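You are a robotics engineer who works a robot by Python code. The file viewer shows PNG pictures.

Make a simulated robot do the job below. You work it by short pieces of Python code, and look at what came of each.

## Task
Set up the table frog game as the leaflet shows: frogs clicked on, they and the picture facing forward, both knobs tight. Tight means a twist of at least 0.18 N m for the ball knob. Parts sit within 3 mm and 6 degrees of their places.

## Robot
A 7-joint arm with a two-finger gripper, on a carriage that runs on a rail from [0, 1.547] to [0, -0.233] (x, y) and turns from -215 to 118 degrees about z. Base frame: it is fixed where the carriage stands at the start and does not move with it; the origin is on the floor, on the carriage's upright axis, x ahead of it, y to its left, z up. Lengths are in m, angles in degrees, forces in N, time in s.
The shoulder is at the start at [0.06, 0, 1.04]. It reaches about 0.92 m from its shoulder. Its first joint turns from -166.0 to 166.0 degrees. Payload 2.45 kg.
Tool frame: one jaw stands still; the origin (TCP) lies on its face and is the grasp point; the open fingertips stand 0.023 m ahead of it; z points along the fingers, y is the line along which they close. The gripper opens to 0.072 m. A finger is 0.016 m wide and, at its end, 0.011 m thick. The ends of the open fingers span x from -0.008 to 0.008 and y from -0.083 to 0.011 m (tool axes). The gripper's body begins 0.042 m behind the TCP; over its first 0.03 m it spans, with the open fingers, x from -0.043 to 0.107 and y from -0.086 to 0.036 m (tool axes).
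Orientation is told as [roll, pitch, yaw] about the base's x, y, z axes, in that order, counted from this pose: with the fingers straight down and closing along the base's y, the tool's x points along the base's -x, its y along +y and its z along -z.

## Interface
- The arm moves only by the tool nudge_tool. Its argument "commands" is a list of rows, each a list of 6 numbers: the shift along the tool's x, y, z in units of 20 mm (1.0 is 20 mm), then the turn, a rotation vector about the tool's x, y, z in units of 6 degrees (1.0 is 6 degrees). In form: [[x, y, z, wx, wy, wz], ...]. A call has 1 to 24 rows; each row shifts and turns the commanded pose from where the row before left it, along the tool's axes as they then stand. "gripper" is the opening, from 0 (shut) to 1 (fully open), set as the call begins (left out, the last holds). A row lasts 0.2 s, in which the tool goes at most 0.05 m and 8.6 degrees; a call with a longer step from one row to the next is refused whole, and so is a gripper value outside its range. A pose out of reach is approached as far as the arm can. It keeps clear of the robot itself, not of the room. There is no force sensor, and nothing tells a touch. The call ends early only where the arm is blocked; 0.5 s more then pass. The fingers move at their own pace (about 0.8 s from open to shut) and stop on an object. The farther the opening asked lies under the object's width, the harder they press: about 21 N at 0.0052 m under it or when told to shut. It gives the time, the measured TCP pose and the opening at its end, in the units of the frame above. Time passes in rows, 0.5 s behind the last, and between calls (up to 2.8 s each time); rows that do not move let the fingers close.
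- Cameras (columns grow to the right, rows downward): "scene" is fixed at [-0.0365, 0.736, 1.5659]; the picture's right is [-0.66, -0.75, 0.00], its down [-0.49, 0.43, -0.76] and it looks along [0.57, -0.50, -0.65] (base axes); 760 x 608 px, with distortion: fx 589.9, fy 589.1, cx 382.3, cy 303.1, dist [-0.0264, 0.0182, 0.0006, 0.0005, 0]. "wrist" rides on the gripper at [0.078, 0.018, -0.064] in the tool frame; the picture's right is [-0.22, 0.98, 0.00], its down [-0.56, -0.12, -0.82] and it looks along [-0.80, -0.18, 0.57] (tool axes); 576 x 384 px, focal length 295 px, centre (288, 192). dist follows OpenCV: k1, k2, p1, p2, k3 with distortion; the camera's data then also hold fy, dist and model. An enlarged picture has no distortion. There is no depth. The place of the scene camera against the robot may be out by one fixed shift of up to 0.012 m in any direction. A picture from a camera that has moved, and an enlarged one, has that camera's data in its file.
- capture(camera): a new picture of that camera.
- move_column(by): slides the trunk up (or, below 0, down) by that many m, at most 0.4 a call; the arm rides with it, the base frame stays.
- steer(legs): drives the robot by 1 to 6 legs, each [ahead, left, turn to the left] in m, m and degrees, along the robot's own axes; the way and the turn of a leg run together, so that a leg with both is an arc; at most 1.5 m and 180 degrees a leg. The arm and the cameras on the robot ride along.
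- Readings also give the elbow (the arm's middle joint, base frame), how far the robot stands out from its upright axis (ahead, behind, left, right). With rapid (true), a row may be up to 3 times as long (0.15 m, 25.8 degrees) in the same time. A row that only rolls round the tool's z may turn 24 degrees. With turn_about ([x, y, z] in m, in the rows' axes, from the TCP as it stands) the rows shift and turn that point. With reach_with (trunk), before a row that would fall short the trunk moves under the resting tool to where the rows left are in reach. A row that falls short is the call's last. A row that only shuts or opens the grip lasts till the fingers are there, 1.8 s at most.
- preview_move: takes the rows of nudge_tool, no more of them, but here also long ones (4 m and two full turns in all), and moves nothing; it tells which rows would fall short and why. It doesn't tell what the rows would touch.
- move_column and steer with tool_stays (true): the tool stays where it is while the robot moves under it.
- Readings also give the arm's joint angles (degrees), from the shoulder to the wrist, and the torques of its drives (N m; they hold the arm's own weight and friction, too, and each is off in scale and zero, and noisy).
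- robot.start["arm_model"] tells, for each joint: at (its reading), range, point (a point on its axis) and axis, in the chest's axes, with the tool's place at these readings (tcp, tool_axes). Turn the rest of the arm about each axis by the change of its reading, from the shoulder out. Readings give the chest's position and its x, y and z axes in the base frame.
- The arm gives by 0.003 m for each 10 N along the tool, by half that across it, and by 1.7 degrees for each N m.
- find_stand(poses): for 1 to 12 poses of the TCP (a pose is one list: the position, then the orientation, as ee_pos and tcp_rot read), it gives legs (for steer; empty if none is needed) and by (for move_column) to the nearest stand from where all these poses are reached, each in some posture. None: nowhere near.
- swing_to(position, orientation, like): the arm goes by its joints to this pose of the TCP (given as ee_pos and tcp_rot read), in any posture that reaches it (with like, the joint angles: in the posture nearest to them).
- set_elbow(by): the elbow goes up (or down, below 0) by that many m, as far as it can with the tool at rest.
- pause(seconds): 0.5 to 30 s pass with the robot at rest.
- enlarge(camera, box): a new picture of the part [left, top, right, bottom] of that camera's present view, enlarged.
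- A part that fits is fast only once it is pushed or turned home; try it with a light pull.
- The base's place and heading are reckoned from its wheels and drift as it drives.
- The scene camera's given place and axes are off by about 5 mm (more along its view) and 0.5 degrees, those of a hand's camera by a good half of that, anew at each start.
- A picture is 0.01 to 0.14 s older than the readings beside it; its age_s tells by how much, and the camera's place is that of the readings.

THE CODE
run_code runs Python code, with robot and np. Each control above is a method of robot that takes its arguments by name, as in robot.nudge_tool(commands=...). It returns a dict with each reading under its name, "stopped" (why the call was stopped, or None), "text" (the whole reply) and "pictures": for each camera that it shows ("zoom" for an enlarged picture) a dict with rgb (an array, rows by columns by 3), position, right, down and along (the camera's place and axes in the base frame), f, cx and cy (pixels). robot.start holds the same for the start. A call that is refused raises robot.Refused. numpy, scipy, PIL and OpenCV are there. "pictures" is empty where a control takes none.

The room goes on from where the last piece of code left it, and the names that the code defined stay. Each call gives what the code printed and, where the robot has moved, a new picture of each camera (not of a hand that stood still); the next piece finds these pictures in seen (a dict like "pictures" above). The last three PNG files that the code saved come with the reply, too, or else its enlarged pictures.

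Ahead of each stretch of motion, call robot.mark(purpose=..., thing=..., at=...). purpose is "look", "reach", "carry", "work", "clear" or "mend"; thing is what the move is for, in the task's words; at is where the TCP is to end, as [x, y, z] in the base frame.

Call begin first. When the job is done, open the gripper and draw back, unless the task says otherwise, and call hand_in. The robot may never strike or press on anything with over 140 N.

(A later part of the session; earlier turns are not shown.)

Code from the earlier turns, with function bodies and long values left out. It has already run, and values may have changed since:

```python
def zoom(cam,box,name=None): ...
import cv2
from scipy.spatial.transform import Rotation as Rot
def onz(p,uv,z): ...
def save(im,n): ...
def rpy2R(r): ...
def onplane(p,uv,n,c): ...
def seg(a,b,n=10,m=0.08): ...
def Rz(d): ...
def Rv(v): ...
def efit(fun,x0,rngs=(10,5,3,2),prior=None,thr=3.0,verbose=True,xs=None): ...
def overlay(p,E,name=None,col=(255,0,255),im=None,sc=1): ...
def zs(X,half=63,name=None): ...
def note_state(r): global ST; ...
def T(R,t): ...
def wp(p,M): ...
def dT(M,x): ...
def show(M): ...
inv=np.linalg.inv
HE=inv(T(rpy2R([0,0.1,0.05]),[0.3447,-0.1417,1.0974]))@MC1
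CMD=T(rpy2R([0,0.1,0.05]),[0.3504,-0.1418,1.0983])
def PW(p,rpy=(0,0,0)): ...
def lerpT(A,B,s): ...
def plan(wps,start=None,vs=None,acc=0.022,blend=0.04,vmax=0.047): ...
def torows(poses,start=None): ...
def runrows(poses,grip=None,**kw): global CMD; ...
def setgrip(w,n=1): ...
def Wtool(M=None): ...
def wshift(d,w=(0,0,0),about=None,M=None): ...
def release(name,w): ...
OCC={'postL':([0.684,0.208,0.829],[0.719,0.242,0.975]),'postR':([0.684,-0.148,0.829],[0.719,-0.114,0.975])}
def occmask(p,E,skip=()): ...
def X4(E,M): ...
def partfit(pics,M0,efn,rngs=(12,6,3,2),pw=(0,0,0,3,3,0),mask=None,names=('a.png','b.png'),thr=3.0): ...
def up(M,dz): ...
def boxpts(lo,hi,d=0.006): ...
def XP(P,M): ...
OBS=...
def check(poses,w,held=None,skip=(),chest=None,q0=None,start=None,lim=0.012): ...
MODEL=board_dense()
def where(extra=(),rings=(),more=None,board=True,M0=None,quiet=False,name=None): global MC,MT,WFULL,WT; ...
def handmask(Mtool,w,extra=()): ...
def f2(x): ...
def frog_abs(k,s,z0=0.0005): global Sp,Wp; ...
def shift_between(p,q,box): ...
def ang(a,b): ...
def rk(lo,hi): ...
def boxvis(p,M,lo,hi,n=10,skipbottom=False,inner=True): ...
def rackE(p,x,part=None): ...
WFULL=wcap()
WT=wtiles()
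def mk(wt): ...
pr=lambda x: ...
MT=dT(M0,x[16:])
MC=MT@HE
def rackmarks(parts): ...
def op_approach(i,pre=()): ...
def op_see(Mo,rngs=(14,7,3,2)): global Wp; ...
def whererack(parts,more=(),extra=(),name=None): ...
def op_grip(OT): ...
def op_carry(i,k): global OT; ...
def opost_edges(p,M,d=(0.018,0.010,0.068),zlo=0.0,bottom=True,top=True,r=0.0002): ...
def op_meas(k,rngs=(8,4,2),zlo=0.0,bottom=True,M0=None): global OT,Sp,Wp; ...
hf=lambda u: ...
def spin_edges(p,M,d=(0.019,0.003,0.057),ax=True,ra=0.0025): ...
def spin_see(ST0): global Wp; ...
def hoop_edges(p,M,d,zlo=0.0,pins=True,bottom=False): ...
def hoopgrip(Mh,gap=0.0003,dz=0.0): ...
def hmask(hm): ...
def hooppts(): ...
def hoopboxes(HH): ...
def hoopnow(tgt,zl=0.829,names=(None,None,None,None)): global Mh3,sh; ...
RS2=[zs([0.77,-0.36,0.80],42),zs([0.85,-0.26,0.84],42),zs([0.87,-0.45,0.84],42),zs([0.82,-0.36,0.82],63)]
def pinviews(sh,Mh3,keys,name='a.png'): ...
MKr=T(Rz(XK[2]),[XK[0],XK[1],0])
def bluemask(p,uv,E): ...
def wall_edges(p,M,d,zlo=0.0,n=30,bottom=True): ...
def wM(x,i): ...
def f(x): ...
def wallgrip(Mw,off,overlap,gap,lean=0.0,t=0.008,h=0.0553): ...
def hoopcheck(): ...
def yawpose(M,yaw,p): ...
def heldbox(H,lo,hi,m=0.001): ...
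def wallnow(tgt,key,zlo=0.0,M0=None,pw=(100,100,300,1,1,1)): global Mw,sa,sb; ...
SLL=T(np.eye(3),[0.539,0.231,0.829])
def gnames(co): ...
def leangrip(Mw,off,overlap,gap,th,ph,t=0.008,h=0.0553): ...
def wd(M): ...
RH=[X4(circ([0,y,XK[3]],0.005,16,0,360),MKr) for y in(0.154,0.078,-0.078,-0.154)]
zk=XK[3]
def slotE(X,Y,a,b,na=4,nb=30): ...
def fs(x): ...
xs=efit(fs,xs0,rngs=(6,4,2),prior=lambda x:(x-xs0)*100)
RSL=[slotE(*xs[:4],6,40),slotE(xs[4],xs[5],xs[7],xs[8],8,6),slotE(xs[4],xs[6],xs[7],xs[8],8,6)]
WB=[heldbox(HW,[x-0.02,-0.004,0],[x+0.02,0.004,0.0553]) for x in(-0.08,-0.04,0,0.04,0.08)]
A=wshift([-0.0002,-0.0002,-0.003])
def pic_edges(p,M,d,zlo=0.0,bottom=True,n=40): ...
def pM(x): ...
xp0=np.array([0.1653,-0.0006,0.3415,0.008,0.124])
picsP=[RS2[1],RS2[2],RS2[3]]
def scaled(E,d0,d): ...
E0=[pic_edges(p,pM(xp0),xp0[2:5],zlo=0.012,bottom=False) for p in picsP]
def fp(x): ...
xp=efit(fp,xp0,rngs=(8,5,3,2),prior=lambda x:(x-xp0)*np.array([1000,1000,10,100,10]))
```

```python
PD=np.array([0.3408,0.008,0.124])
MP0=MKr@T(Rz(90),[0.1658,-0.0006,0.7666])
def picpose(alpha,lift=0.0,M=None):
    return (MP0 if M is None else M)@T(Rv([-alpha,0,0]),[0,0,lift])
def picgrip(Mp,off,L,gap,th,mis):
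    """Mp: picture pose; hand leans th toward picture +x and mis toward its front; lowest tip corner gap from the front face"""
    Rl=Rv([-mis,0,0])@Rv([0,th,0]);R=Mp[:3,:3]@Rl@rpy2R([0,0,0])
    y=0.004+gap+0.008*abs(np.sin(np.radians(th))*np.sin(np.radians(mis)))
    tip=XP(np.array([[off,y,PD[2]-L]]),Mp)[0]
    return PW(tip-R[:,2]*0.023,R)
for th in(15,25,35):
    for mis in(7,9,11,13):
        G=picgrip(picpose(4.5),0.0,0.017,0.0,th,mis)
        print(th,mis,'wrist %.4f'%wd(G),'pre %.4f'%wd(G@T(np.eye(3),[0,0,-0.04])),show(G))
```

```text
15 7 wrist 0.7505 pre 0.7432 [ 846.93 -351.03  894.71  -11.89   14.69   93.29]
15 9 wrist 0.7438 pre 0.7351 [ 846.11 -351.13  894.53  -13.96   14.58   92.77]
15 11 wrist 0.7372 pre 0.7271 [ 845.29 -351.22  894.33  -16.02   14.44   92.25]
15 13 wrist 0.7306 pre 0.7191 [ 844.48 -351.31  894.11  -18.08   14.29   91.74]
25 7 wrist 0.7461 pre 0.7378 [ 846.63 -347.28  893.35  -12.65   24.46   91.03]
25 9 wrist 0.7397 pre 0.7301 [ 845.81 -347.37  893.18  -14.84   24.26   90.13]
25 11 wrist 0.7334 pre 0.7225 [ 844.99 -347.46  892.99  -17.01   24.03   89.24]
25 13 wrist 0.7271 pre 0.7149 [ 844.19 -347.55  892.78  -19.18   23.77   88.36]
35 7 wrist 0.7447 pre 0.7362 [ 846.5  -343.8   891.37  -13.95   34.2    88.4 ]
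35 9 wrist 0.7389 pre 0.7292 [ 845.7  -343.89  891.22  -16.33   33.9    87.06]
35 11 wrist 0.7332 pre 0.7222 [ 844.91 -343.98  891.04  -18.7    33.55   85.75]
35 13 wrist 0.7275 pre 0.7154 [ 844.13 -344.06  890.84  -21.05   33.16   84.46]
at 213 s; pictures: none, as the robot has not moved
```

```python
release('blue side wall',0.015)
OBS['wallL']=(np.eye(4),np.array([0.439,0.227,0.829]),np.array([0.639,0.235,0.871]))
OCC['wallL']=(np.array([0.438,0.226,0.829]),np.array([0.640,0.236,0.872]))
MODEL_sL=MODEL.pop('sL')
OBS['pic']=(MP0,np.array([-0.171,-0.004,0.01]),np.array([0.171,0.004,0.124]))
GP=picgrip(picpose(5.0),-0.003,0.017,0.0,25,13.3);print(show(GP),wd(GP))
pre=GP@T(np.eye(3),[0,0,-0.05])
A=wshift([-0.001,0.003,0.004]);A2=wshift([-0.018,0.003,0.05])
P1=plan([A,A2],vs=[0.008,0.03],blend=0.003)
m=check(P1,0.015,lim=0.02)
m1=T(lerpT(A2,pre,0.45)[:3,:3],[0.50,-0.05,0.965]);m2=T(lerpT(A2,pre,0.8)[:3,:3],[0.58,-0.33,0.965])
P=plan([A,A2,m1,m2,pre,GP],vs=[0.008,0.03,None,None,None,0.02],blend=[0.003,0.03,0.08,0.10,0.02])
m=check(P,0.036,lim=0.03)
for M in P[:8]: print(show(M))
print(robot.preview_move(commands=torows(P[::2][:23]+[P[-1]]))['text'][:600])
```

```text
t 213.8 p [0.5255, 0.2349, 0.8714] rpy [0.4, -19.9, -0.2] w 0.0152 q [-48.9, 55.4, 0.1, 78.8, -37.0, 40.9, 59.1] stop None
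  rows 1 read-cmd mm [ 0.  -0.3 -0.5] deg [-0.12 -0.25  0.17] tq [-0.31, -23.33, -0.25, -6.04, -0.06, -0.2, -0.11]
[ 843.3  -350.67  892.57  -20.05   23.66   88.02] 0.7242864541502942
4 rows; ik err 0.0000 q end [-46.  50.   7.  81. -44.  47.  61.] min q4 78 min|q6| 43 q7 range 61.0 61.0
  close: [(('fix', 'wallL'), np.float64(1.1), 0), (('mov', 'wallL'), np.float64(3.6), 1), (('mov', 'hoopL'), np.float64(4.1), 0), (('mov', 'board'), np.float64(19.9), 0)]
24 rows; ik err 0.0000 q end [  7.  76.  11.  31. -57.  65. -98.] min q4 31 min|q6| 34 q7 range -98.0 61.0
  close: [(('fix', 'wallL'), np.float64(1.2), 0), (('mov', 'hoopL'), np.float64(2.8), 0), (('fix', 'pic'), np.float64(9.0), 23), (('mov', 'ringmL'), np.float64(10.4), 0), (('mov', 'pic'), np.float64(13.2), 22), (('mov', 'board'), np.float64(20.1), 0), (('fix', 'board'), np.float64(20.5), 0), (('mov', 'wallL'), np.float64(24.6), 1), (('body', 'wall'), np.float64(27.1), 23)]
[523.81 238.12 877.71   0.53 -19.65  -0.41]
[516.61 238.17 897.22   0.53 -19.65  -0.41]
[508.24 225.75 920.84  -0.48 -19.29   1.55]
[506.24 189.66 929.12  -3.33 -18.06   7.17]
[505.07 144.99 935.81  -6.64 -16.2   13.98]
[503.91 100.32 942.5   -9.66 -13.97  20.59]
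[502.75  55.65 949.18 -12.38 -11.43  27.02]
[501.91  10.96 955.72 -14.76  -8.62  33.24]
every row is in reach
at 214 s; pictures: scene, wrist
```

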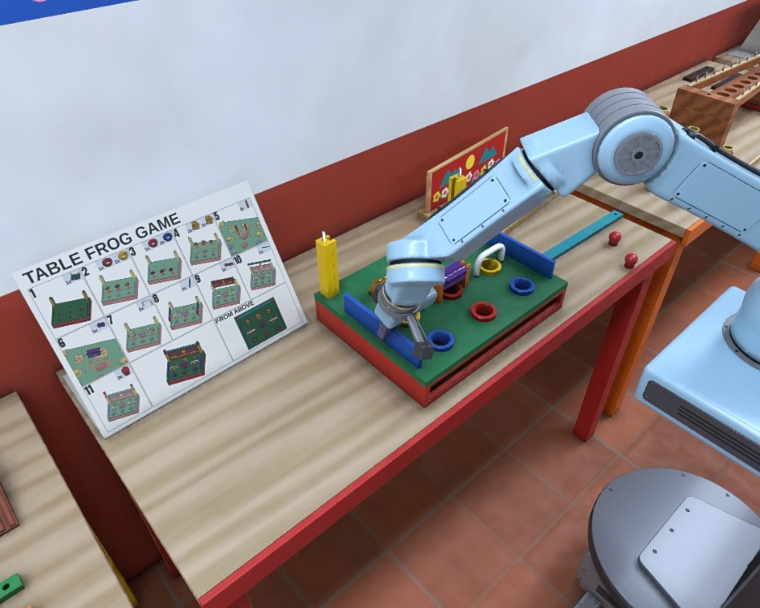

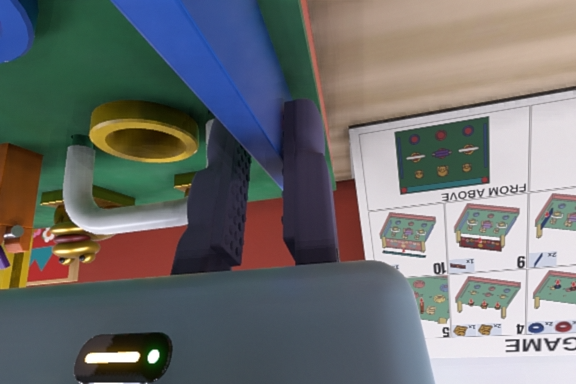

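```python
P=plan([A,A2,m1,m2,pre],vs=[0.008,0.03,None,None,None],blend=[0.003,0.03,0.08,0.10])
m=check(P,0.015,lim=0.03)
robot.mark(purpose='reach',thing='picture',at=list(GP[:3,3]))
runrows(P)
RSL2=RSL+[slotE(xs[0]+0.055,xs[1],xs[2],xs[3],6,40)]+RH
where(board=False,more=np.vstack(RSL2),name='c.png')
sb=zs(MP0[:3,3]+[0,0,0.08],70,'b.png')
sw=zs([0.539,0.231,0.84],55,'a.png')
```

```text
21 rows; ik err 0.0000 q end [  6.  67.  12.  43. -58.  64. -93.] min q4 43 min|q6| 34 q7 range -93.0 61.0
  close: [(('fix', 'wallL'), np.float64(1.2), 0), (('mov', 'wallL'), np.float64(3.6), 1), (('mov', 'hoopL'), np.float64(4.3), 0), (('mov', 'board'), np.float64(20.4), 0), (('fix', 'board'), np.float64(20.6), 0), (('mov', 'ringmL'), np.float64(25.6), 0), (('mov', 'pic'), np.float64(28.2), 20)]
t 218.4 p [0.8295, -0.3303, 0.9368] rpy [-20.3, 23.7, 88.0] w 0.0152 q [5.8, 67.6, 10.8, 41.3, -57.1, 64.5, -94.6] stop None
  rows 21 read-cmd mm [2.7 0.9 1.2] deg [-0.05 -0.23  0.09] tq [-0.96, -26.48, 0.45, -7.86, -0.28, -0.61, -0.01]
n 110 rms 0.28
tool W [ 824.02 -332.32  935.06  -19.81   23.4    88.06] true-cmd [ 1.99 -1.08 -0.53] [ 0.26  0.21 -0.05] sd [0.2  0.27 0.1  0.08 0.07 0.01]
at 218 s; pictures: scene, wrist, c.png, b.png, a.png
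```

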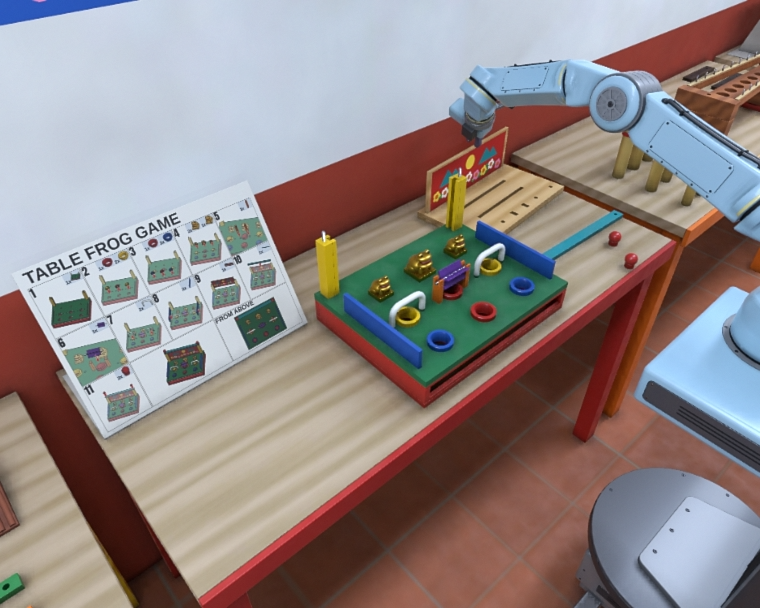

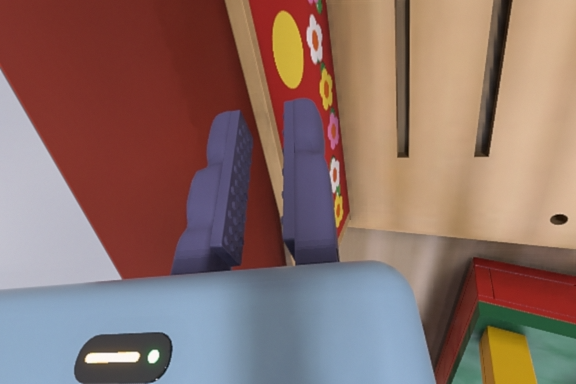

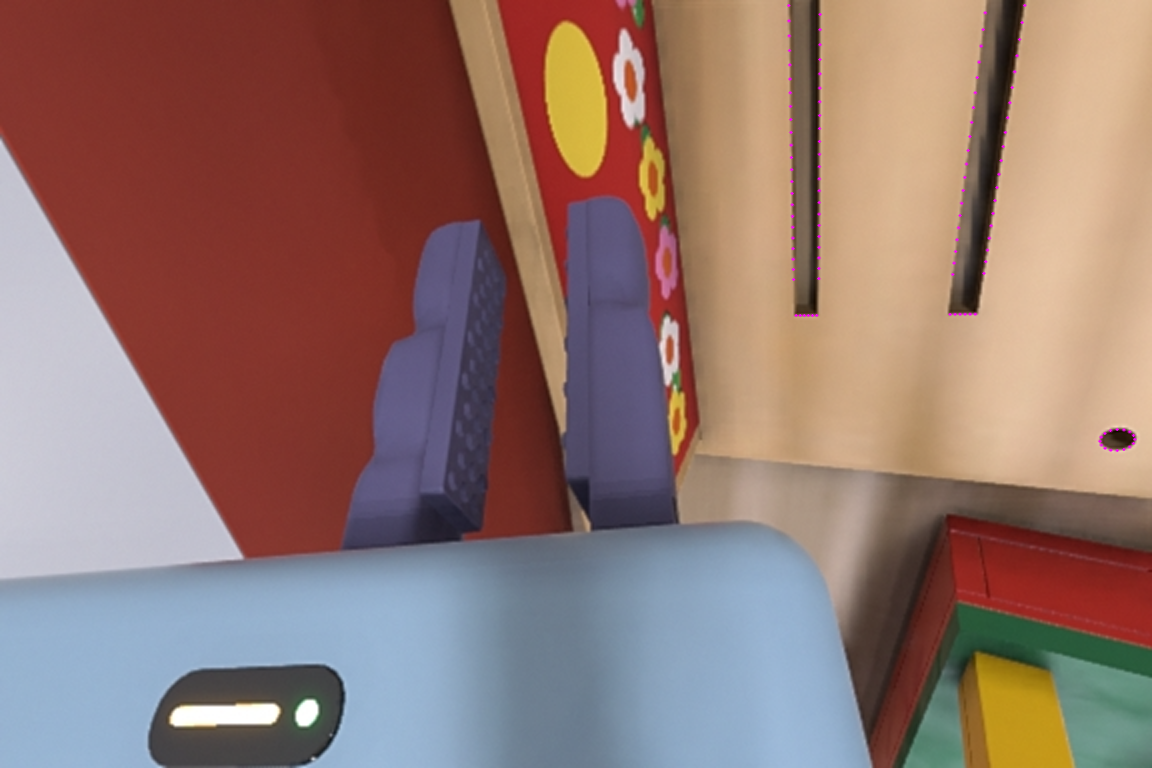

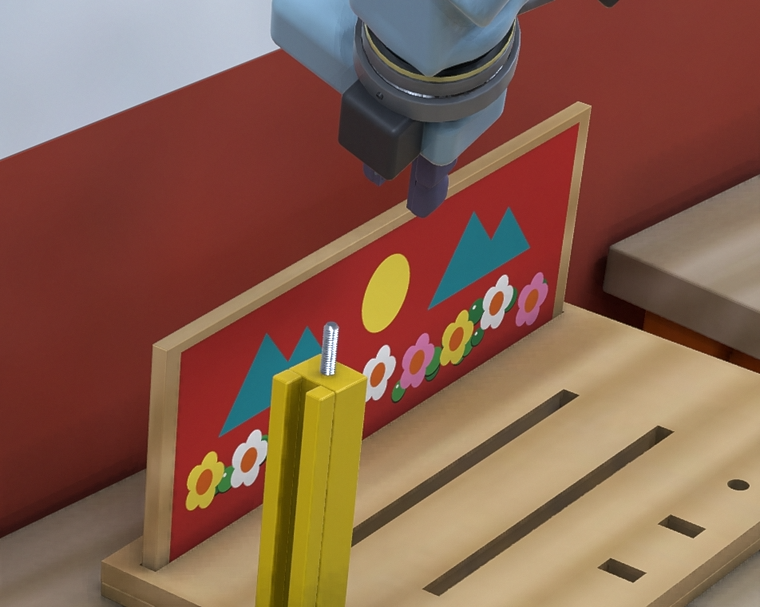

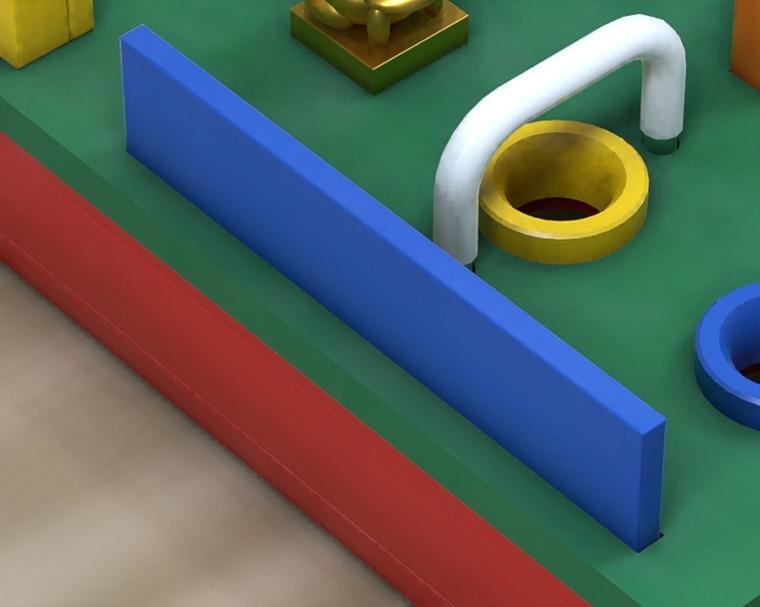

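```python
MP0=MKr@T(Rz(90),[0.1653,-0.0006,0.7666])
pw_=wp(WFULL,MC);hm=handmask(MT,0.015)
Mq=partfit([pw_]+[wp(WT[i],MC) for i in(1,4)],MP0,lambda p,M:pic_edges(p,M,PD,zlo=0.0106,n=60),rngs=(5,3,2),pw=(1000,3000,3000,10,1,10),mask=lambda p,uv,E:hm(p,uv,E),names=('a.png',None,None))
GP=picgrip(picpose(5.0),-0.003,0.0175,0.0,25,13.3)
dev=MT[:3,3]-Wtool()[:3,3];G=GP.copy();G[:3,3]-=0.4*dev;print(show(G),wd(G))
P=plan([G],vs=[0.016]);m=check(P,0.036,lim=0.03)
runrows(P,0.036)
where(board=False,more=np.vstack(RSL2),name='c.png')
print('tip in picture frame',XP(MT[:3,3][None]+MT[:3,2]*0.023,inv(MP0))*1000,'wanted',XP(Wtool(GP)[:3,3][None]+GP[:3,2]*0.023,inv(MP0))*1000)
sb=zs(MP0[:3,3]+[0,0,0.08],70,'b.png')
```

```text
n 74 rms 0.18
part [ 858.15 -355.13  766.56] [ 0.4  -0.12 96.23] moved [-1.11 -0.01 -0.04  0.08  0.41 -0.11] sd [0.04 0.1  0.1  0.03 0.02 0.02]
[ 842.05 -350.28  892.28  -20.05   23.66   88.02] 0.7230097705710637
4 rows; ik err 0.0000 q end [  6.  75.  11.  32. -56.  65. -98.] min q4 32 min|q6| 64 q7 range -98.0 -94.0
  close: [(('fix', 'pic'), np.float64(10.2), 3), (('mov', 'pic'), np.float64(12.0), 3), (('body', 'wall'), np.float64(28.4), 3)]
t 219.7 p [0.8443, -0.3485, 0.8924] rpy [-20.3, 23.6, 88.0] w 0.0357 q [6.4, 75.9, 10.8, 30.4, -56.4, 65.9, -99.0] stop None
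  rows 4 read-cmd mm [2.2 1.8 0.1] deg [ 0.05 -0.23  0.08] tq [-0.96, -27.26, 0.39, -7.86, -0.28, -0.71, -0.02]
n 113 rms 0.14
tool W [ 838.15 -350.53  891.7   -20.21   23.73   87.92] true-cmd [ 0.89 -0.25 -0.58] [-0.08 -0.15 -0.03] sd [0.13 0.19 0.1  0.06 0.07 0.01]
tip in picture frame [[ -2.8621  13.8815 105.3388]] wanted [[ -3.      14.0417 105.6783]]
at 220 s; pictures: scene, wrist, a.png, c.png, b.png
```

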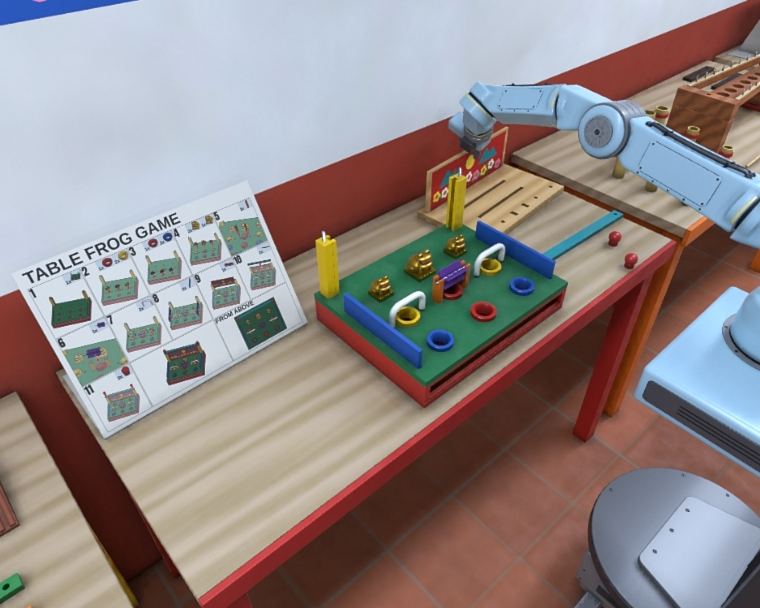

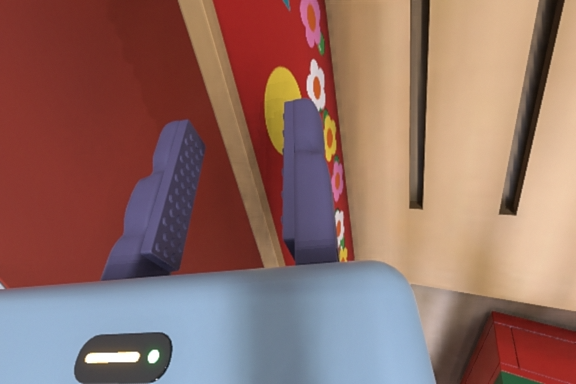

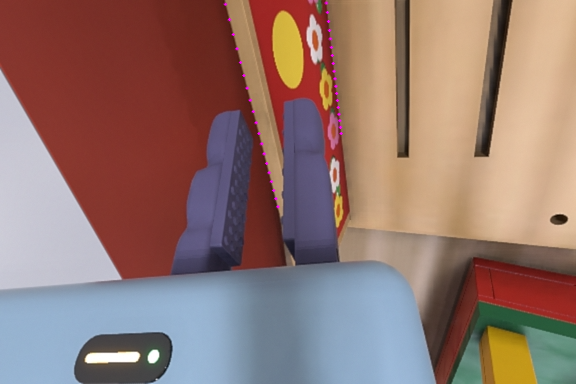

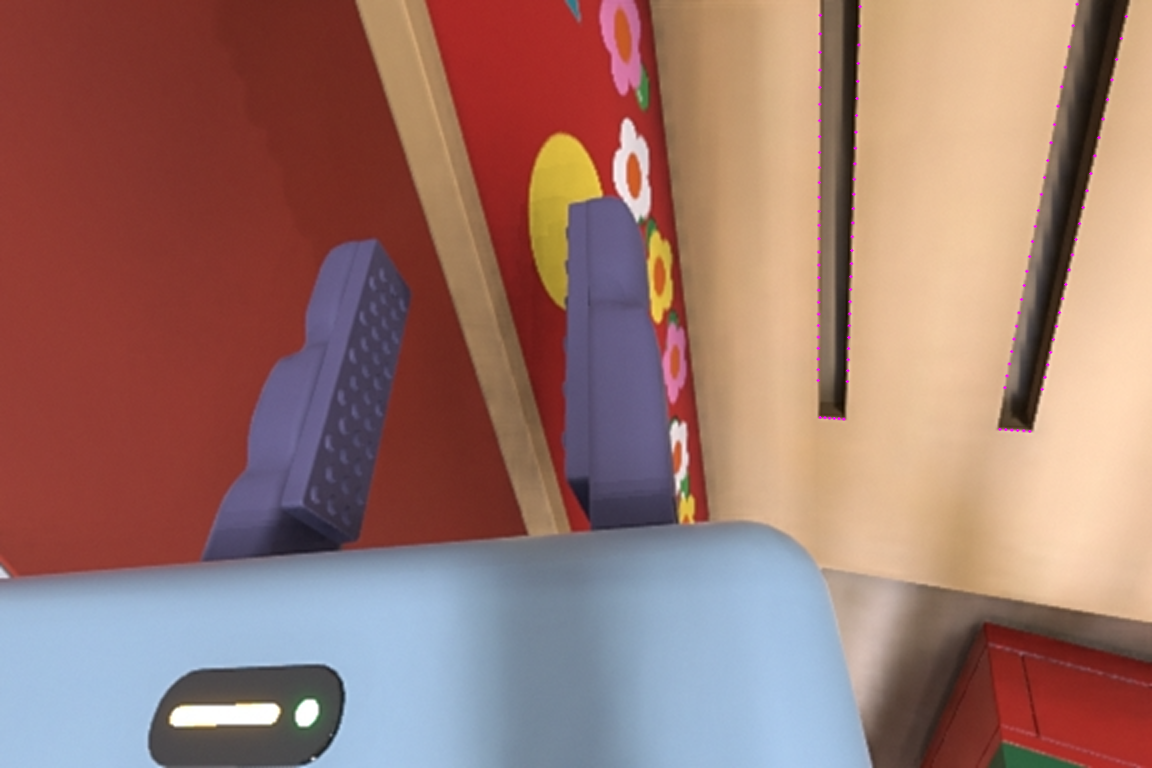

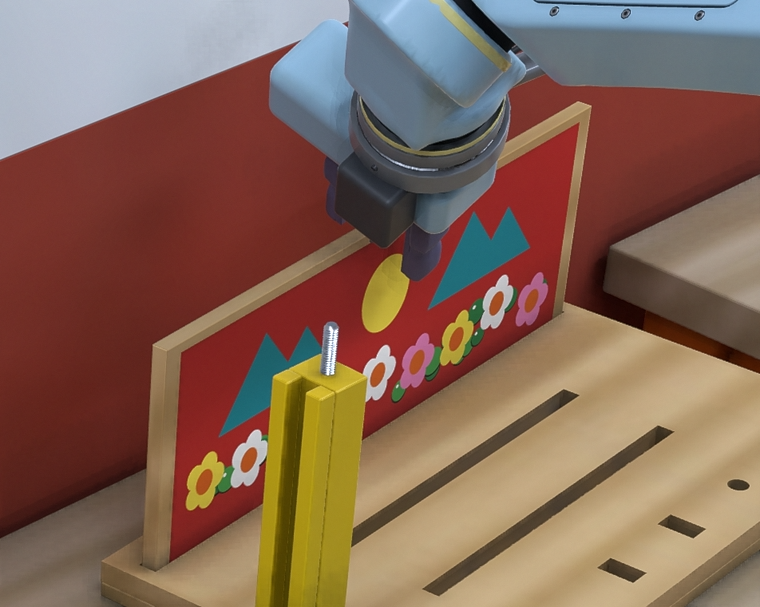

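```python
setgrip(0.0)
where(board=False,more=np.vstack(RSL2),name=None)
sb=zs(MP0[:3,3]+[0,0,0.08],70,'b.png')
hm=handmask(MT,ST['grip_width'])
Mq=partfit([sb,wp(WFULL,MC),wp(WT[1],MC)],picpose(5.5),lambda p,M:pic_edges(p,M,PD,zlo=0.012,n=60,bottom=False),rngs=(10,5,3,2),pw=(300,1000,3000,5,0.1,3),mask=lambda p,uv,E:hm(p,uv,E)&occmask(p,E),names=('a.png','c.png',None))
print('rel',np.degrees(Rot.from_matrix(MP0[:3,:3].T@Mq[:3,:3]).as_rotvec()).round(2),'tip in picture frame',XP(MT[:3,3][None]+MT[:3,2]*0.023,inv(Mq))*1000)
```

```text
t 220.5 p [0.8418, -0.3494, 0.8949] rpy [-19.5, 23.8, 88.3] w 0.0106 q [6.4, 75.9, 10.8, 30.4, -56.5, 66.7, -99.7] stop None
  rows 1 read-cmd mm [-0.3  0.9  2.6] deg [-0.13  0.51  0.06] tq [-0.84, -26.68, 0.44, -8.97, -0.24, -1.41, 0.11]
n 114 rms 0.13
tool W [ 836.12 -350.61  892.37  -19.48   23.84   88.26] true-cmd [-1.14 -0.33  0.09] [-0.17  0.52  0.01] sd [0.14 0.19 0.1  0.06 0.07 0.01]
n 99 rms 0.16
part [ 860.77 -355.24  766.61] [-6.56  0.02 96.36] moved [ 1.51 -0.12  0.01  0.1  -1.06  0.01] sd [0.15 0.16 0.08 0.02 0.04 0.01]
rel [-6.56  0.02  0.01] tip in picture frame [[ -2.4576   5.4019 107.2502]]
at 221 s; pictures: scene, wrist, b.png, a.png, c.png
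```

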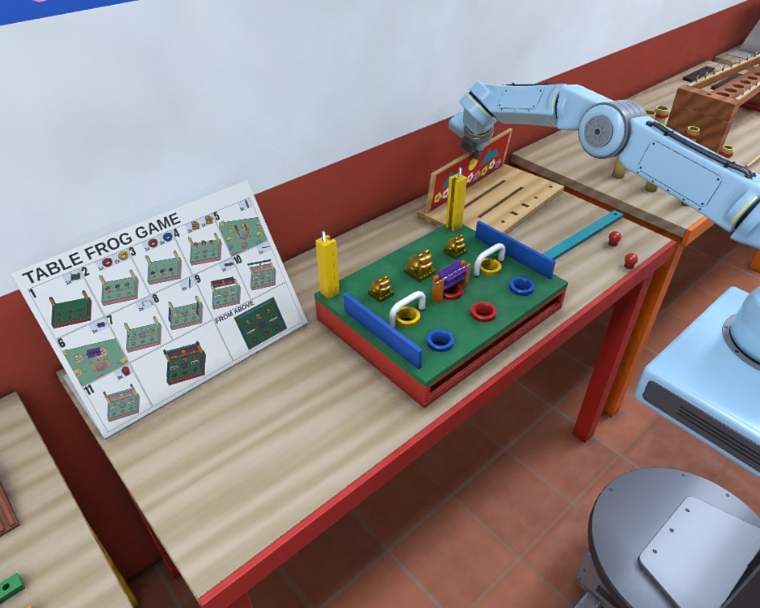

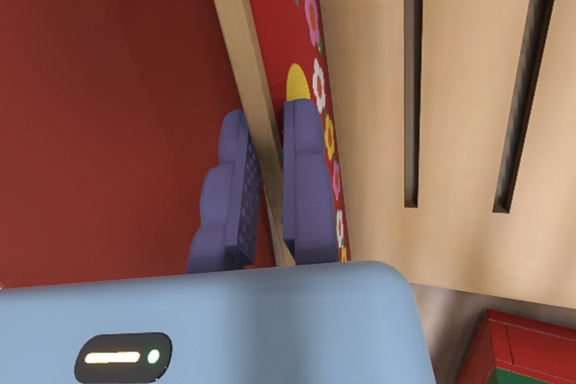

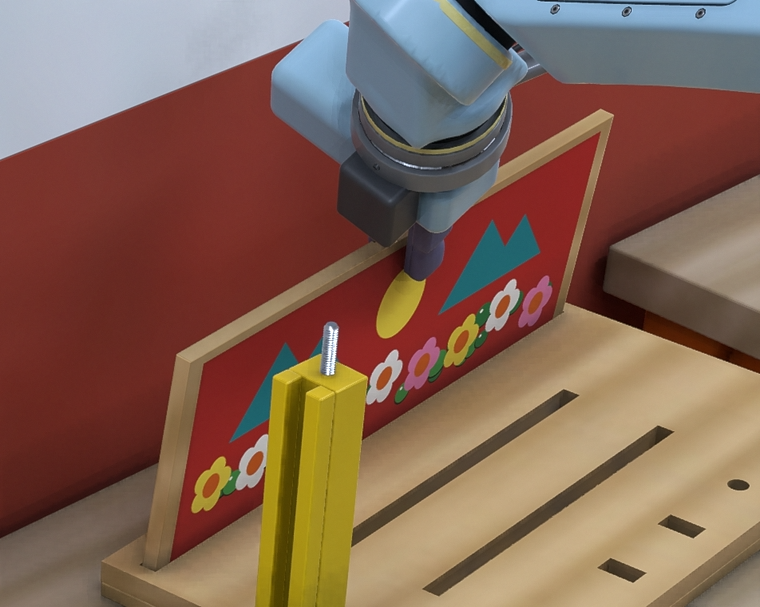

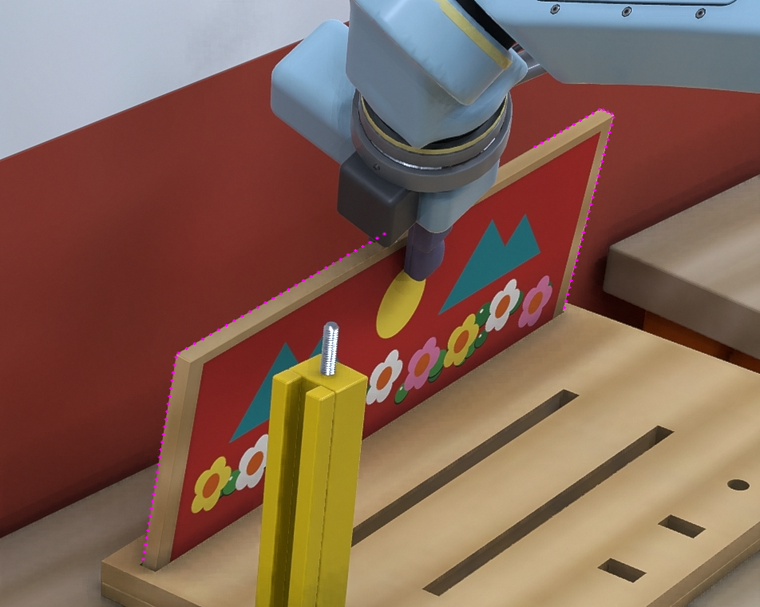

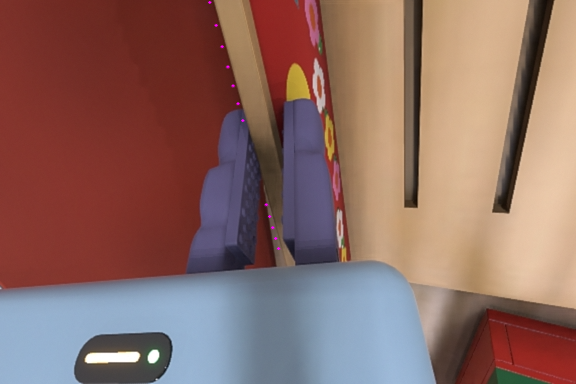

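```python
dG=CMD[:3,3]-GP[:3,3]
K=[]
for lift,al,mis in((0.0025,5,13.1),(0.005,6.3,11.0),(0.008,9.0,7.0),(0.0115,12.3,2.2),(0.016,14,0),(0.024,14,0),(0.032,14,0)):
    Mp_=picpose(al);Mp_[2,3]+=lift
    M=picgrip(Mp_,-0.003,0.0175,0.0,25,mis);M[:3,3]+=dG;K.append(M);print(show(M),'%.4f'%wd(M))
PPTS=boxpts([-0.171,-0.004,0],[0.171,0.004,0.124],0.01)
HP=inv(Wtool(K[-1]))@Mp_
m=check(K,0.009,skip=('pic',),lim=0.03);print('picture max x',XP(PPTS,Mp_)[:,0].max())
robot.mark(purpose='carry',thing='picture',at=[0.70,0.05,0.955])
runrows(K)
where(board=False,more=np.vstack(RSL2),name=None)
sb=zs(MP0[:3,3]+[0,0,0.09],75,'b.png')
hm=handmask(MT,ST['grip_width'])
Mq=partfit([sb,wp(WFULL,MC),wp(WT[1],MC)],MT@HP,lambda p,M:pic_edges(p,M,PD,n=60),rngs=(12,6,3,2),pw=(100,100,100,1,1,1),mask=lambda p,uv,E:hm(p,uv,E)&occmask(p,E),names=('a.png','c.png',None))
print('rel',np.degrees(Rot.from_matrix(MP0[:3,:3].T@Mq[:3,:3]).as_rotvec()).round(2),'tip in picture frame',XP(MT[:3,3][None]+MT[:3,2]*0.023,inv(Mq))*1000)
```

```text
[ 842.13 -350.27  894.8   -19.83   23.68   88.1 ] 0.7237
[ 840.15 -350.49  897.06  -18.97   23.8    88.45] 0.7239
[ 835.91 -350.97  899.35  -17.56   23.97   89.02] 0.7233
[ 830.77 -351.54  901.67  -15.93   24.15   89.69] 0.7224
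[ 828.04 -351.84  905.41  -15.38   24.21   89.91] 0.7212
[ 828.04 -351.84  913.41  -15.38   24.21   89.91] 0.7215
[ 828.04 -351.84  921.41  -15.38   24.21   89.91] 0.7219
7 rows; ik err 0.0000 q end [   6.   72.   10.   33.  -56.   72. -104.] min q4 31 min|q6| 66 q7 range -104.0 -99.0
  close: [(('body', 'wall'), np.float64(28.1), 0)]
picture max x 0.8820133371759866
t 222.4 p [0.8291, -0.3501, 0.9228] rpy [-15.2, 24.1, 89.9] w 0.0077 q [6.4, 72.6, 10.1, 31.9, -56.4, 72.5, -104.5] stop None
  rows 7 read-cmd mm [1.1 1.7 1.4] deg [ 0.11  0.17 -0.08] tq [-0.35, -28.6, 0.17, -8.62, -0.37, -0.8, 0.03]
n 135 rms 0.28
tool W [ 820.66 -354.21  920.31  -15.09   23.7    89.96] true-cmd [-2.58 -2.37 -1.1 ] [ 0.51  0.26 -0.07] sd [0.1  0.1  0.07 0.03 0.04 0.01]
n 156 rms 0.41
part [ 855.09 -348.84  803.91] [-16.     0.02  96.26] moved [-1.01  7.6   6.6  -0.31 -2.26 -0.02] sd [0.08 0.21 0.07 0.04 0.02 0.04]
rel [-16.     0.03  -0.08] tip in picture frame [[-11.1442   2.2043 100.5626]]
at 222 s; pictures: scene, wrist, b.png, a.png, c.png
```

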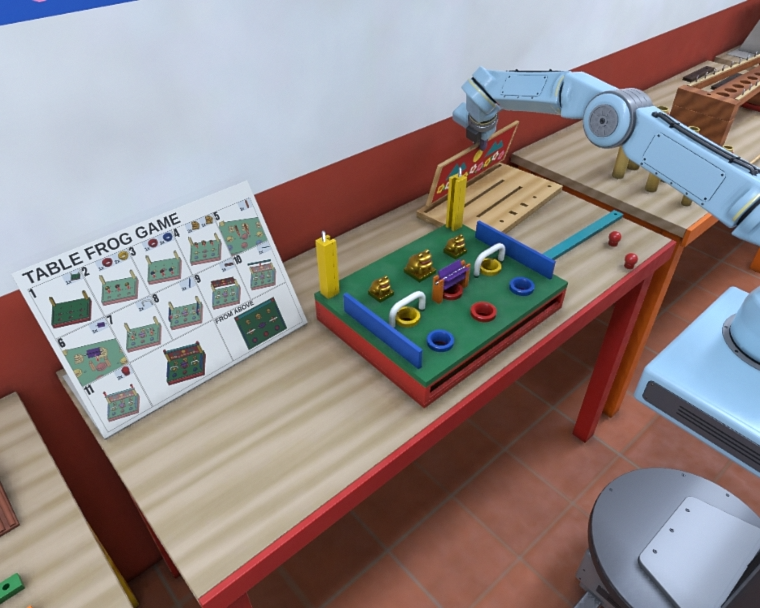

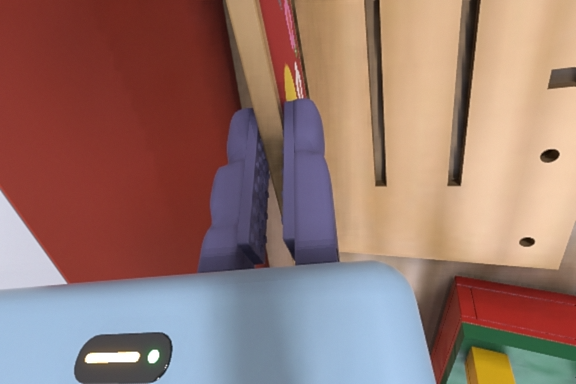

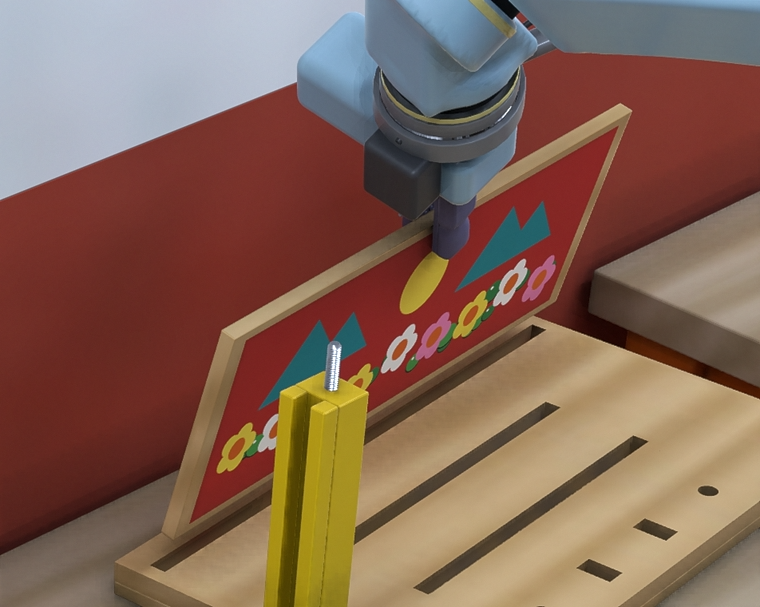

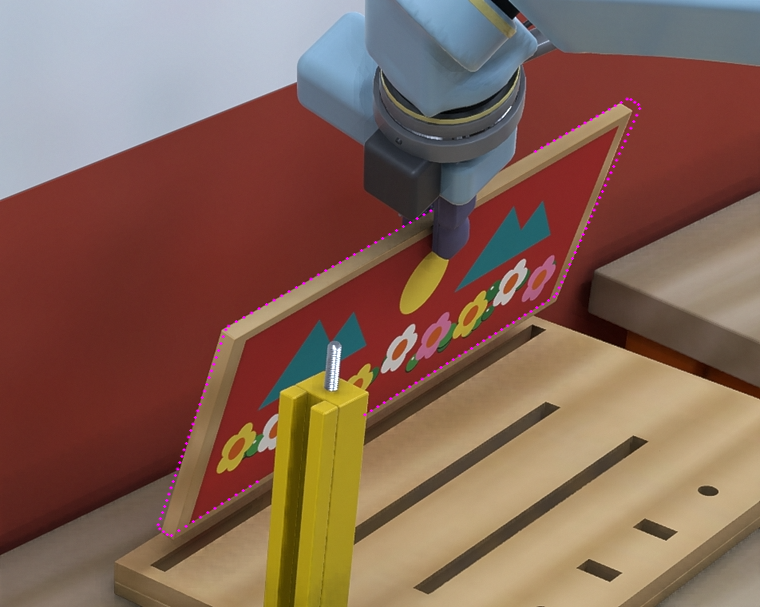

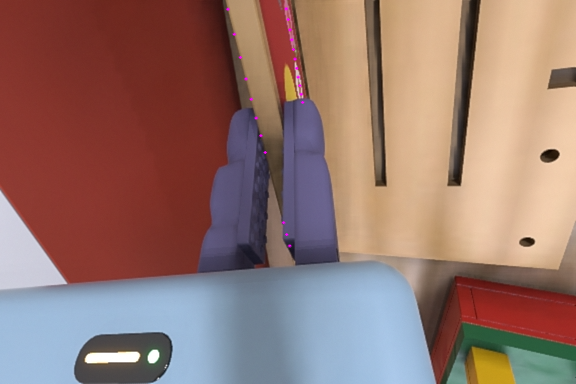

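```python
def print_edges(q,n=40):
    a,z0,z1,y=q
    return np.vstack([seg([-a,y,z1],[a,y,z1],n,0.02),seg([-a,y,z0],[a,y,z0],n,0.02),seg([a,y,z0],[a,y,z1],20,0.04),seg([-a,y,z0],[-a,y,z1],20,0.04)])
MPa=pM(xp);q0=np.array([0.1605,0.006,0.118,0.0042])
def fq(x):
    E=print_edges(x);E=E[np.r_[np.ones(40,bool),np.zeros(40,bool),np.arange(20)>2,np.arange(20)>2]]
    return [(p,X4(E,MPa),lambda p,uv,E:occmask(p,E)) for p in picsP]
PQ=efit(fq,q0,rngs=(5,3,2),prior=lambda x:(x-q0)*np.array([10,1000,10,3000]));print(PQ*1000)
PQ[1]=PD[2]-PQ[2]
def pic_all(p,M,zlo=0.0):
    E=pic_edges(p,M,PD,n=60);d=XP(p['position'][None],inv(M))[0]
    return np.vstack([E,print_edges(PQ)]) if d[1]>0.006 else E
# rack shift
def frk(x): return [(sb,X4(np.vstack(RSL2),dT(MKr,[x[0],x[1],0,0,0,x[2]])@inv(MKr)),lambda p,uv,E:occmask(p,E))]
xk_=efit(frk,np.zeros(3),rngs=(7,4,2));print('rack moved',xk_*[1000,1000,1])
DK=dT(MKr,[xk_[0],xk_[1],0,0,0,xk_[2]])@inv(MKr)
where(board=False,more=X4(np.vstack(RSL2),DK))
hm=handmask(MT,ST['grip_width'])
Mq=partfit([sb,wp(WFULL,MC),wp(WT[1],MC)],MT@HP,pic_all,rngs=(5,4,3,2),pw=(300,300,300,2,2,2),mask=lambda p,uv,E:hm(p,uv,E)&occmask(p,E),names=('a.png',None,'c.png'))
print('tip in picture frame',XP(MT[:3,3][None]+MT[:3,2]*0.023,inv(Mq))*1000,np.degrees(Rot.from_matrix((MT@HP)[:3,:3].T@Mq[:3,:3]).as_rotvec()).round(2))
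```

```text
n 165 rms 0.13
[160.2094   6.     118.7073   4.184 ]
n 245 rms 0.13
rack moved [3.9147 0.7799 0.0278]
n 135 rms 0.28
tool W [ 824.56 -353.37  920.31  -15.09   23.7    89.98] true-cmd [ 1.33 -1.53 -1.1 ] [ 0.51  0.26 -0.04] sd [0.1  0.1  0.07 0.03 0.04 0.01]
n 301 rms 0.31
part [ 861.65 -358.24  794.72] [-14.1    0.04  96.23] moved [ 1.64 -2.65 -2.59 -0.54 -0.36 -0.07] sd [0.04 0.07 0.04 0.01 0.01 0.01]
tip in picture frame [[ -0.7367   4.7741 109.7222]] [-0.3   0.57  0.07]
at 222 s; pictures: a.png, c.png
```

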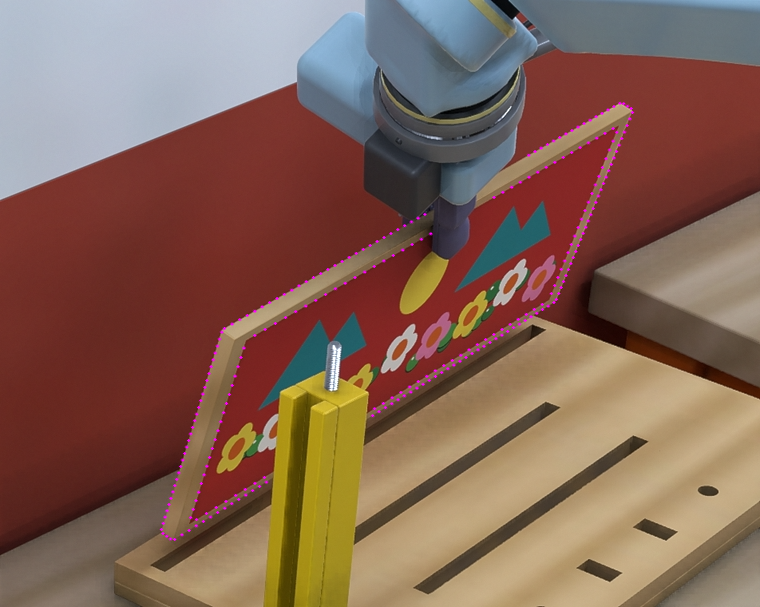

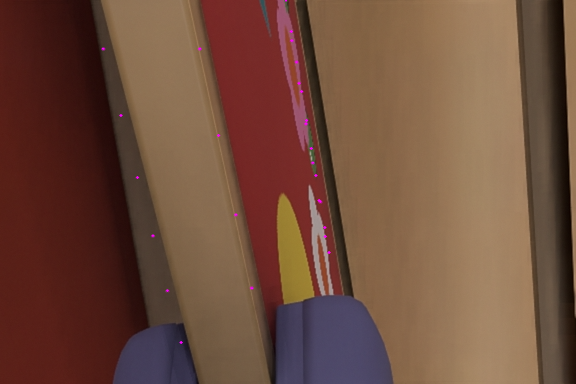

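```python
def vcirc(xc,zc,r,y=0.0043,n=48):
    t=np.linspace(0,2*np.pi,n,endpoint=False);return np.c_[xc+r*np.cos(t),np.full(n,y),zc+r*np.sin(t),-np.sin(t),np.zeros(n),np.cos(t)]
c_=XP(onplane(RS2[1],[599,145],XP(np.array([[0,0.0043,0]]),MPa)[0],MPa[:3,1])[None],inv(MPa))[0];print(c_)
s0=np.array([c_[0],c_[2],0.02])
SUN=efit(lambda x:[(p,X4(vcirc(*x),MPa)) for p in picsP],s0,rngs=(12,6,3,2));print(SUN*1000)
def pic_tool(p,M):
    L,t,h=PD;E=[seg([-0.1,-t/2+0.0002,h-0.0002],[0.1,-t/2+0.0002,h-0.0002],80),seg([-0.1,PQ[3],PQ[2]],[0.1,PQ[3],PQ[2]],80),seg([-0.1,PQ[3],PQ[1]],[0.17,PQ[3],PQ[1]],80),seg([-0.1,t/2-0.0002,0.0002],[0.17,t/2-0.0002,0.0002],80),vcirc(*SUN)]
    return np.vstack(E)
def inhand_pic(H0,pw=(100,100,100,1,1,1),name='c.png'):
    ps=[wp(p,HE) for p in(zoom('wrist',[200,0,350,100]),zoom('wrist',[215,60,365,160]),zoom('wrist',[225,160,375,260]))]
    hm0=handmask(np.eye(4),ST['grip_width'])
    H=partfit(ps,H0,pic_tool,rngs=(12,6,3,2),pw=pw,mask=hm0,names=(name,None,None))
    print('tip in picture frame',XP(np.array([[0,0,0.023]]),inv(H))*1000,np.degrees(Rot.from_matrix(HP[:3,:3].T@H[:3,:3]).as_rotvec()).round(2));return H
H0=HP@T(np.eye(3),[0,0,-0.002])
HP1=inhand_pic(H0)
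```

```text
[3.3102 3.3487 1.8598]
Traceback (most recent call last):
  File "code161", line 6, in <module>
    SUN=efit(lambda x:[(p,X4(vcirc(*x),MPa)) for p in picsP],s0,rngs=(12,6,3,2));print(SUN*1000)
  File "code11", line 62, in efit
    s=least_squares(res,x,x_scale='jac' if xs is None else xs,diff_step=None,max_nfev=30);x=s.x
  File "code11", line 59, in res
    r=np.concatenate(r)
ValueError: need at least one array to concatenate
at 222 s; pictures: none, as the robot has not moved
```

```python
def onface(p,uv,M,y):
    a=np.array(p['position']);b=onz(p,uv,0.8);a_,b_=XP(np.array([a,b]),inv(M));s=(y-a_[1])/(b_[1]-a_[1]);return a_+s*(b_-a_)
c_=onface(RS2[1],[599,145],MPa,0.0043);print(c_)
s0=np.array([c_[0],c_[2],0.02])
SUN=efit(lambda x:[(p,X4(vcirc(*x),MPa)) for p in picsP],s0,rngs=(12,6,3,2));print(SUN*1000)
def pic_tool(p,M):
    L,t,h=PD;E=[seg([-0.1,-t/2+0.0002,h-0.0002],[0.1,-t/2+0.0002,h-0.0002],80),seg([-0.1,PQ[3],PQ[2]],[0.1,PQ[3],PQ[2]],80),seg([-0.1,t/2-0.0002,0.0002],[0.17,t/2-0.0002,0.0002],80),vcirc(*SUN)]
    return np.vstack(E)
def inhand_pic(H0,pw=(100,100,100,1,1,1),name='c.png'):
    ps=[wp(p,HE) for p in(zoom('wrist',[200,0,350,100]),zoom('wrist',[215,60,365,160]),zoom('wrist',[225,160,375,260]))]
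    hm0=handmask(np.eye(4),ST['grip_width'])
    H=partfit(ps,H0,pic_tool,rngs=(8,5,3,2),pw=pw,mask=hm0,names=(name,'b.png',None))
    print('tip in picture frame',XP(np.array([[0,0,0.023]]),inv(H))*1000,np.degrees(Rot.from_matrix(HP[:3,:3].T@H[:3,:3]).as_rotvec()).round(2));return H
H0=HP@T(np.eye(3),[0,0,-0.002])
HP1=inhand_pic(H0)
```

```text
[0.0007 0.0043 0.0868]
n 144 rms 0.20
[ 0.221  86.3058 19.2704]
n 77 rms 0.32
part [-52.    -6.18 128.45] [180.    25.1  179.97] moved [-3.74 -1.5   7.82  0.   -0.1  -0.03] sd [0.27 0.03 0.25 0.03 0.24 0.05]
tip in picture frame [[ -2.3665   6.1952 117.5521]] [ 0.01 -0.1   0.03]
at 222 s; pictures: c.png, b.png
```

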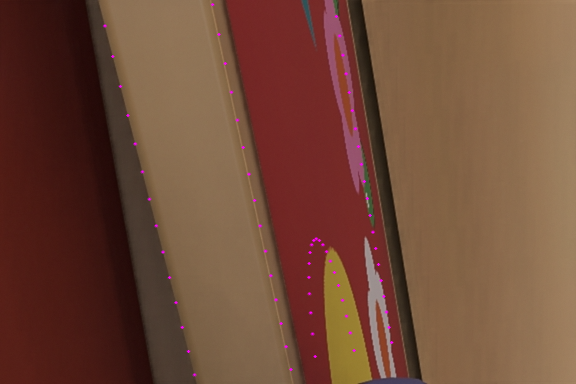

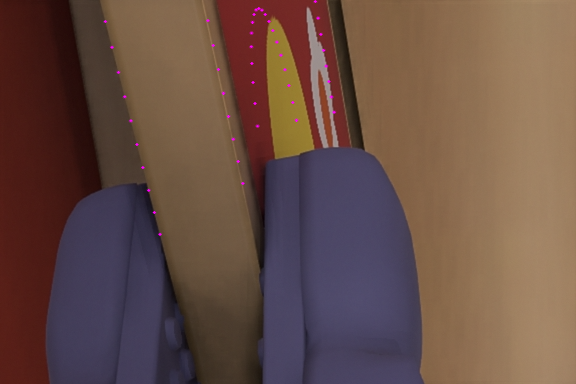

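```python
zz=wp(zoom('wrist',[215,0,311,64]),HE);z2=wp(zoom('wrist',[230,45,326,109]),HE)
im=overlay(zz,X4(pic_tool(None,None),H0));im2=overlay(z2,X4(pic_tool(None,None),H0))
save(cv2.resize(np.vstack([im,im2]),None,fx=1.5,fy=1.5,interpolation=cv2.INTER_CUBIC),'a.png')
for v in(10,370):
    r=zz['rgb'][v-2:v+3].astype(float).mean(0);g=np.linalg.norm(r[2:]-r[:-2],axis=1)
    pk=[i+1 for i in range(2,len(g)-2) if g[i]>8 and g[i]==g[i-2:i+3].max()]
    print(v,[(i,int(g[i-1])) for i in pk])
```

```text
10 [(44, 27), (49, 15), (66, 51), (227, 9), (239, 34), (242, 34), (258, 47), (264, 27), (383, 52), (392, 55), (418, 78), (432, 77), (436, 42), (439, 40), (454, 85), (462, 11), (476, 136)]
370 [(108, 28), (112, 17), (158, 37), (319, 35), (334, 41), (340, 26), (482, 75), (511, 53), (519, 16), (534, 119)]
at 222 s; pictures: a.png
```

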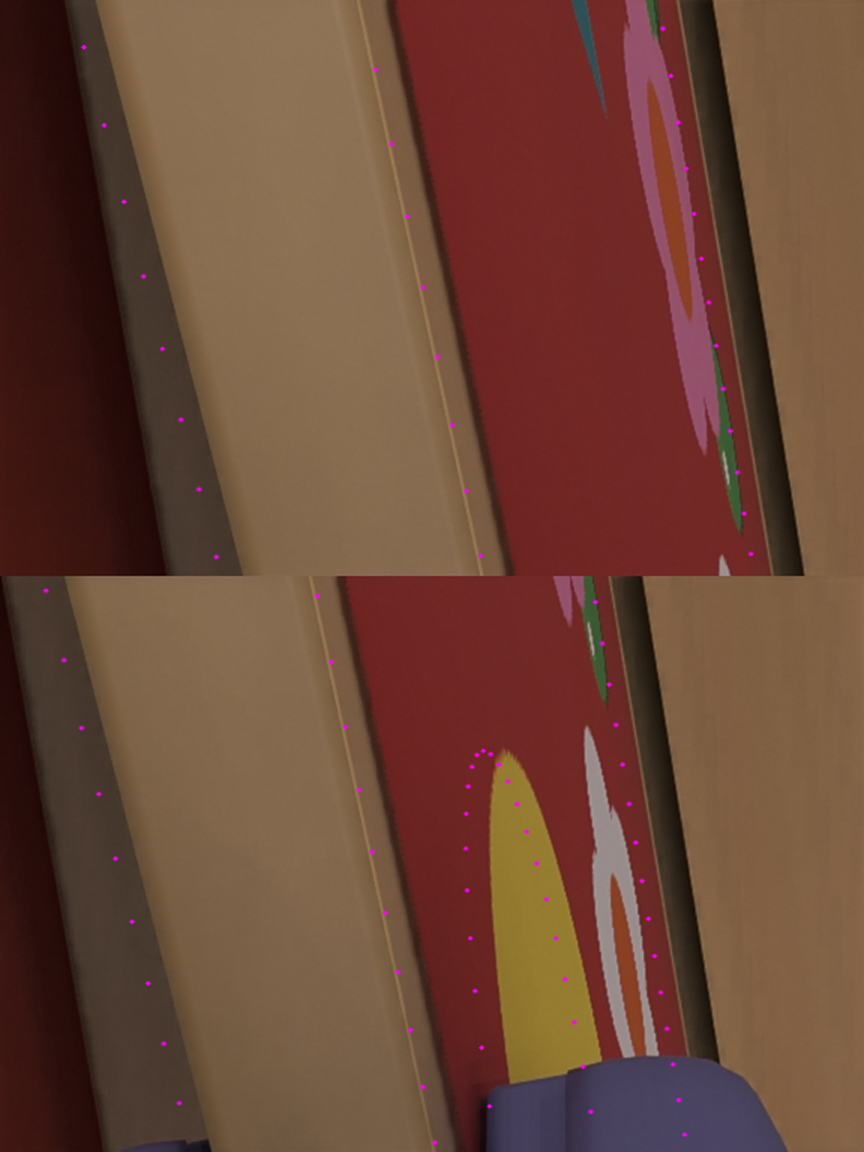

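```python
def inhand_pic(H0,pw=(300,100,1000,1,1,1),rngs=(5,3,2)):
    ps=[wp(p,HE) for p in(zoom('wrist',[215,0,311,64]),zoom('wrist',[230,45,326,109]),zoom('wrist',[225,160,375,260]))]
    hm0=handmask(np.eye(4),ST['grip_width'])
    H=partfit(ps,H0,pic_tool,rngs=rngs,pw=pw,mask=hm0,names=(None,None,None))
    save(np.vstack([overlay(p,X4(pic_tool(None,None),H)) for p in ps[:2]]),'c.png')
    print('tip in picture frame',XP(np.array([[0,0,0.023]]),inv(H))*1000,np.degrees(Rot.from_matrix(HP[:3,:3].T@H[:3,:3]).as_rotvec()).round(2));return H
H0=HP@T(np.eye(3),[0,0,0.11])@T(Rv([0.25,0,0]),[0,0.0007,-0.0015])@T(np.eye(3),[0,0,-0.11])
HP1=inhand_pic(H0)
```

```text
n 82 rms 0.29
part [-48.4   -3.17 120.57] [-179.65   24.97  179.99] moved [-0.35  0.32  0.39 -0.09  0.03 -0.05] sd [0.14 0.01 0.13 0.01 0.12 0.02]
tip in picture frame [[ -2.6932   3.8441 108.8604]] [0.35 0.03 0.01]
at 222 s; pictures: c.png
```

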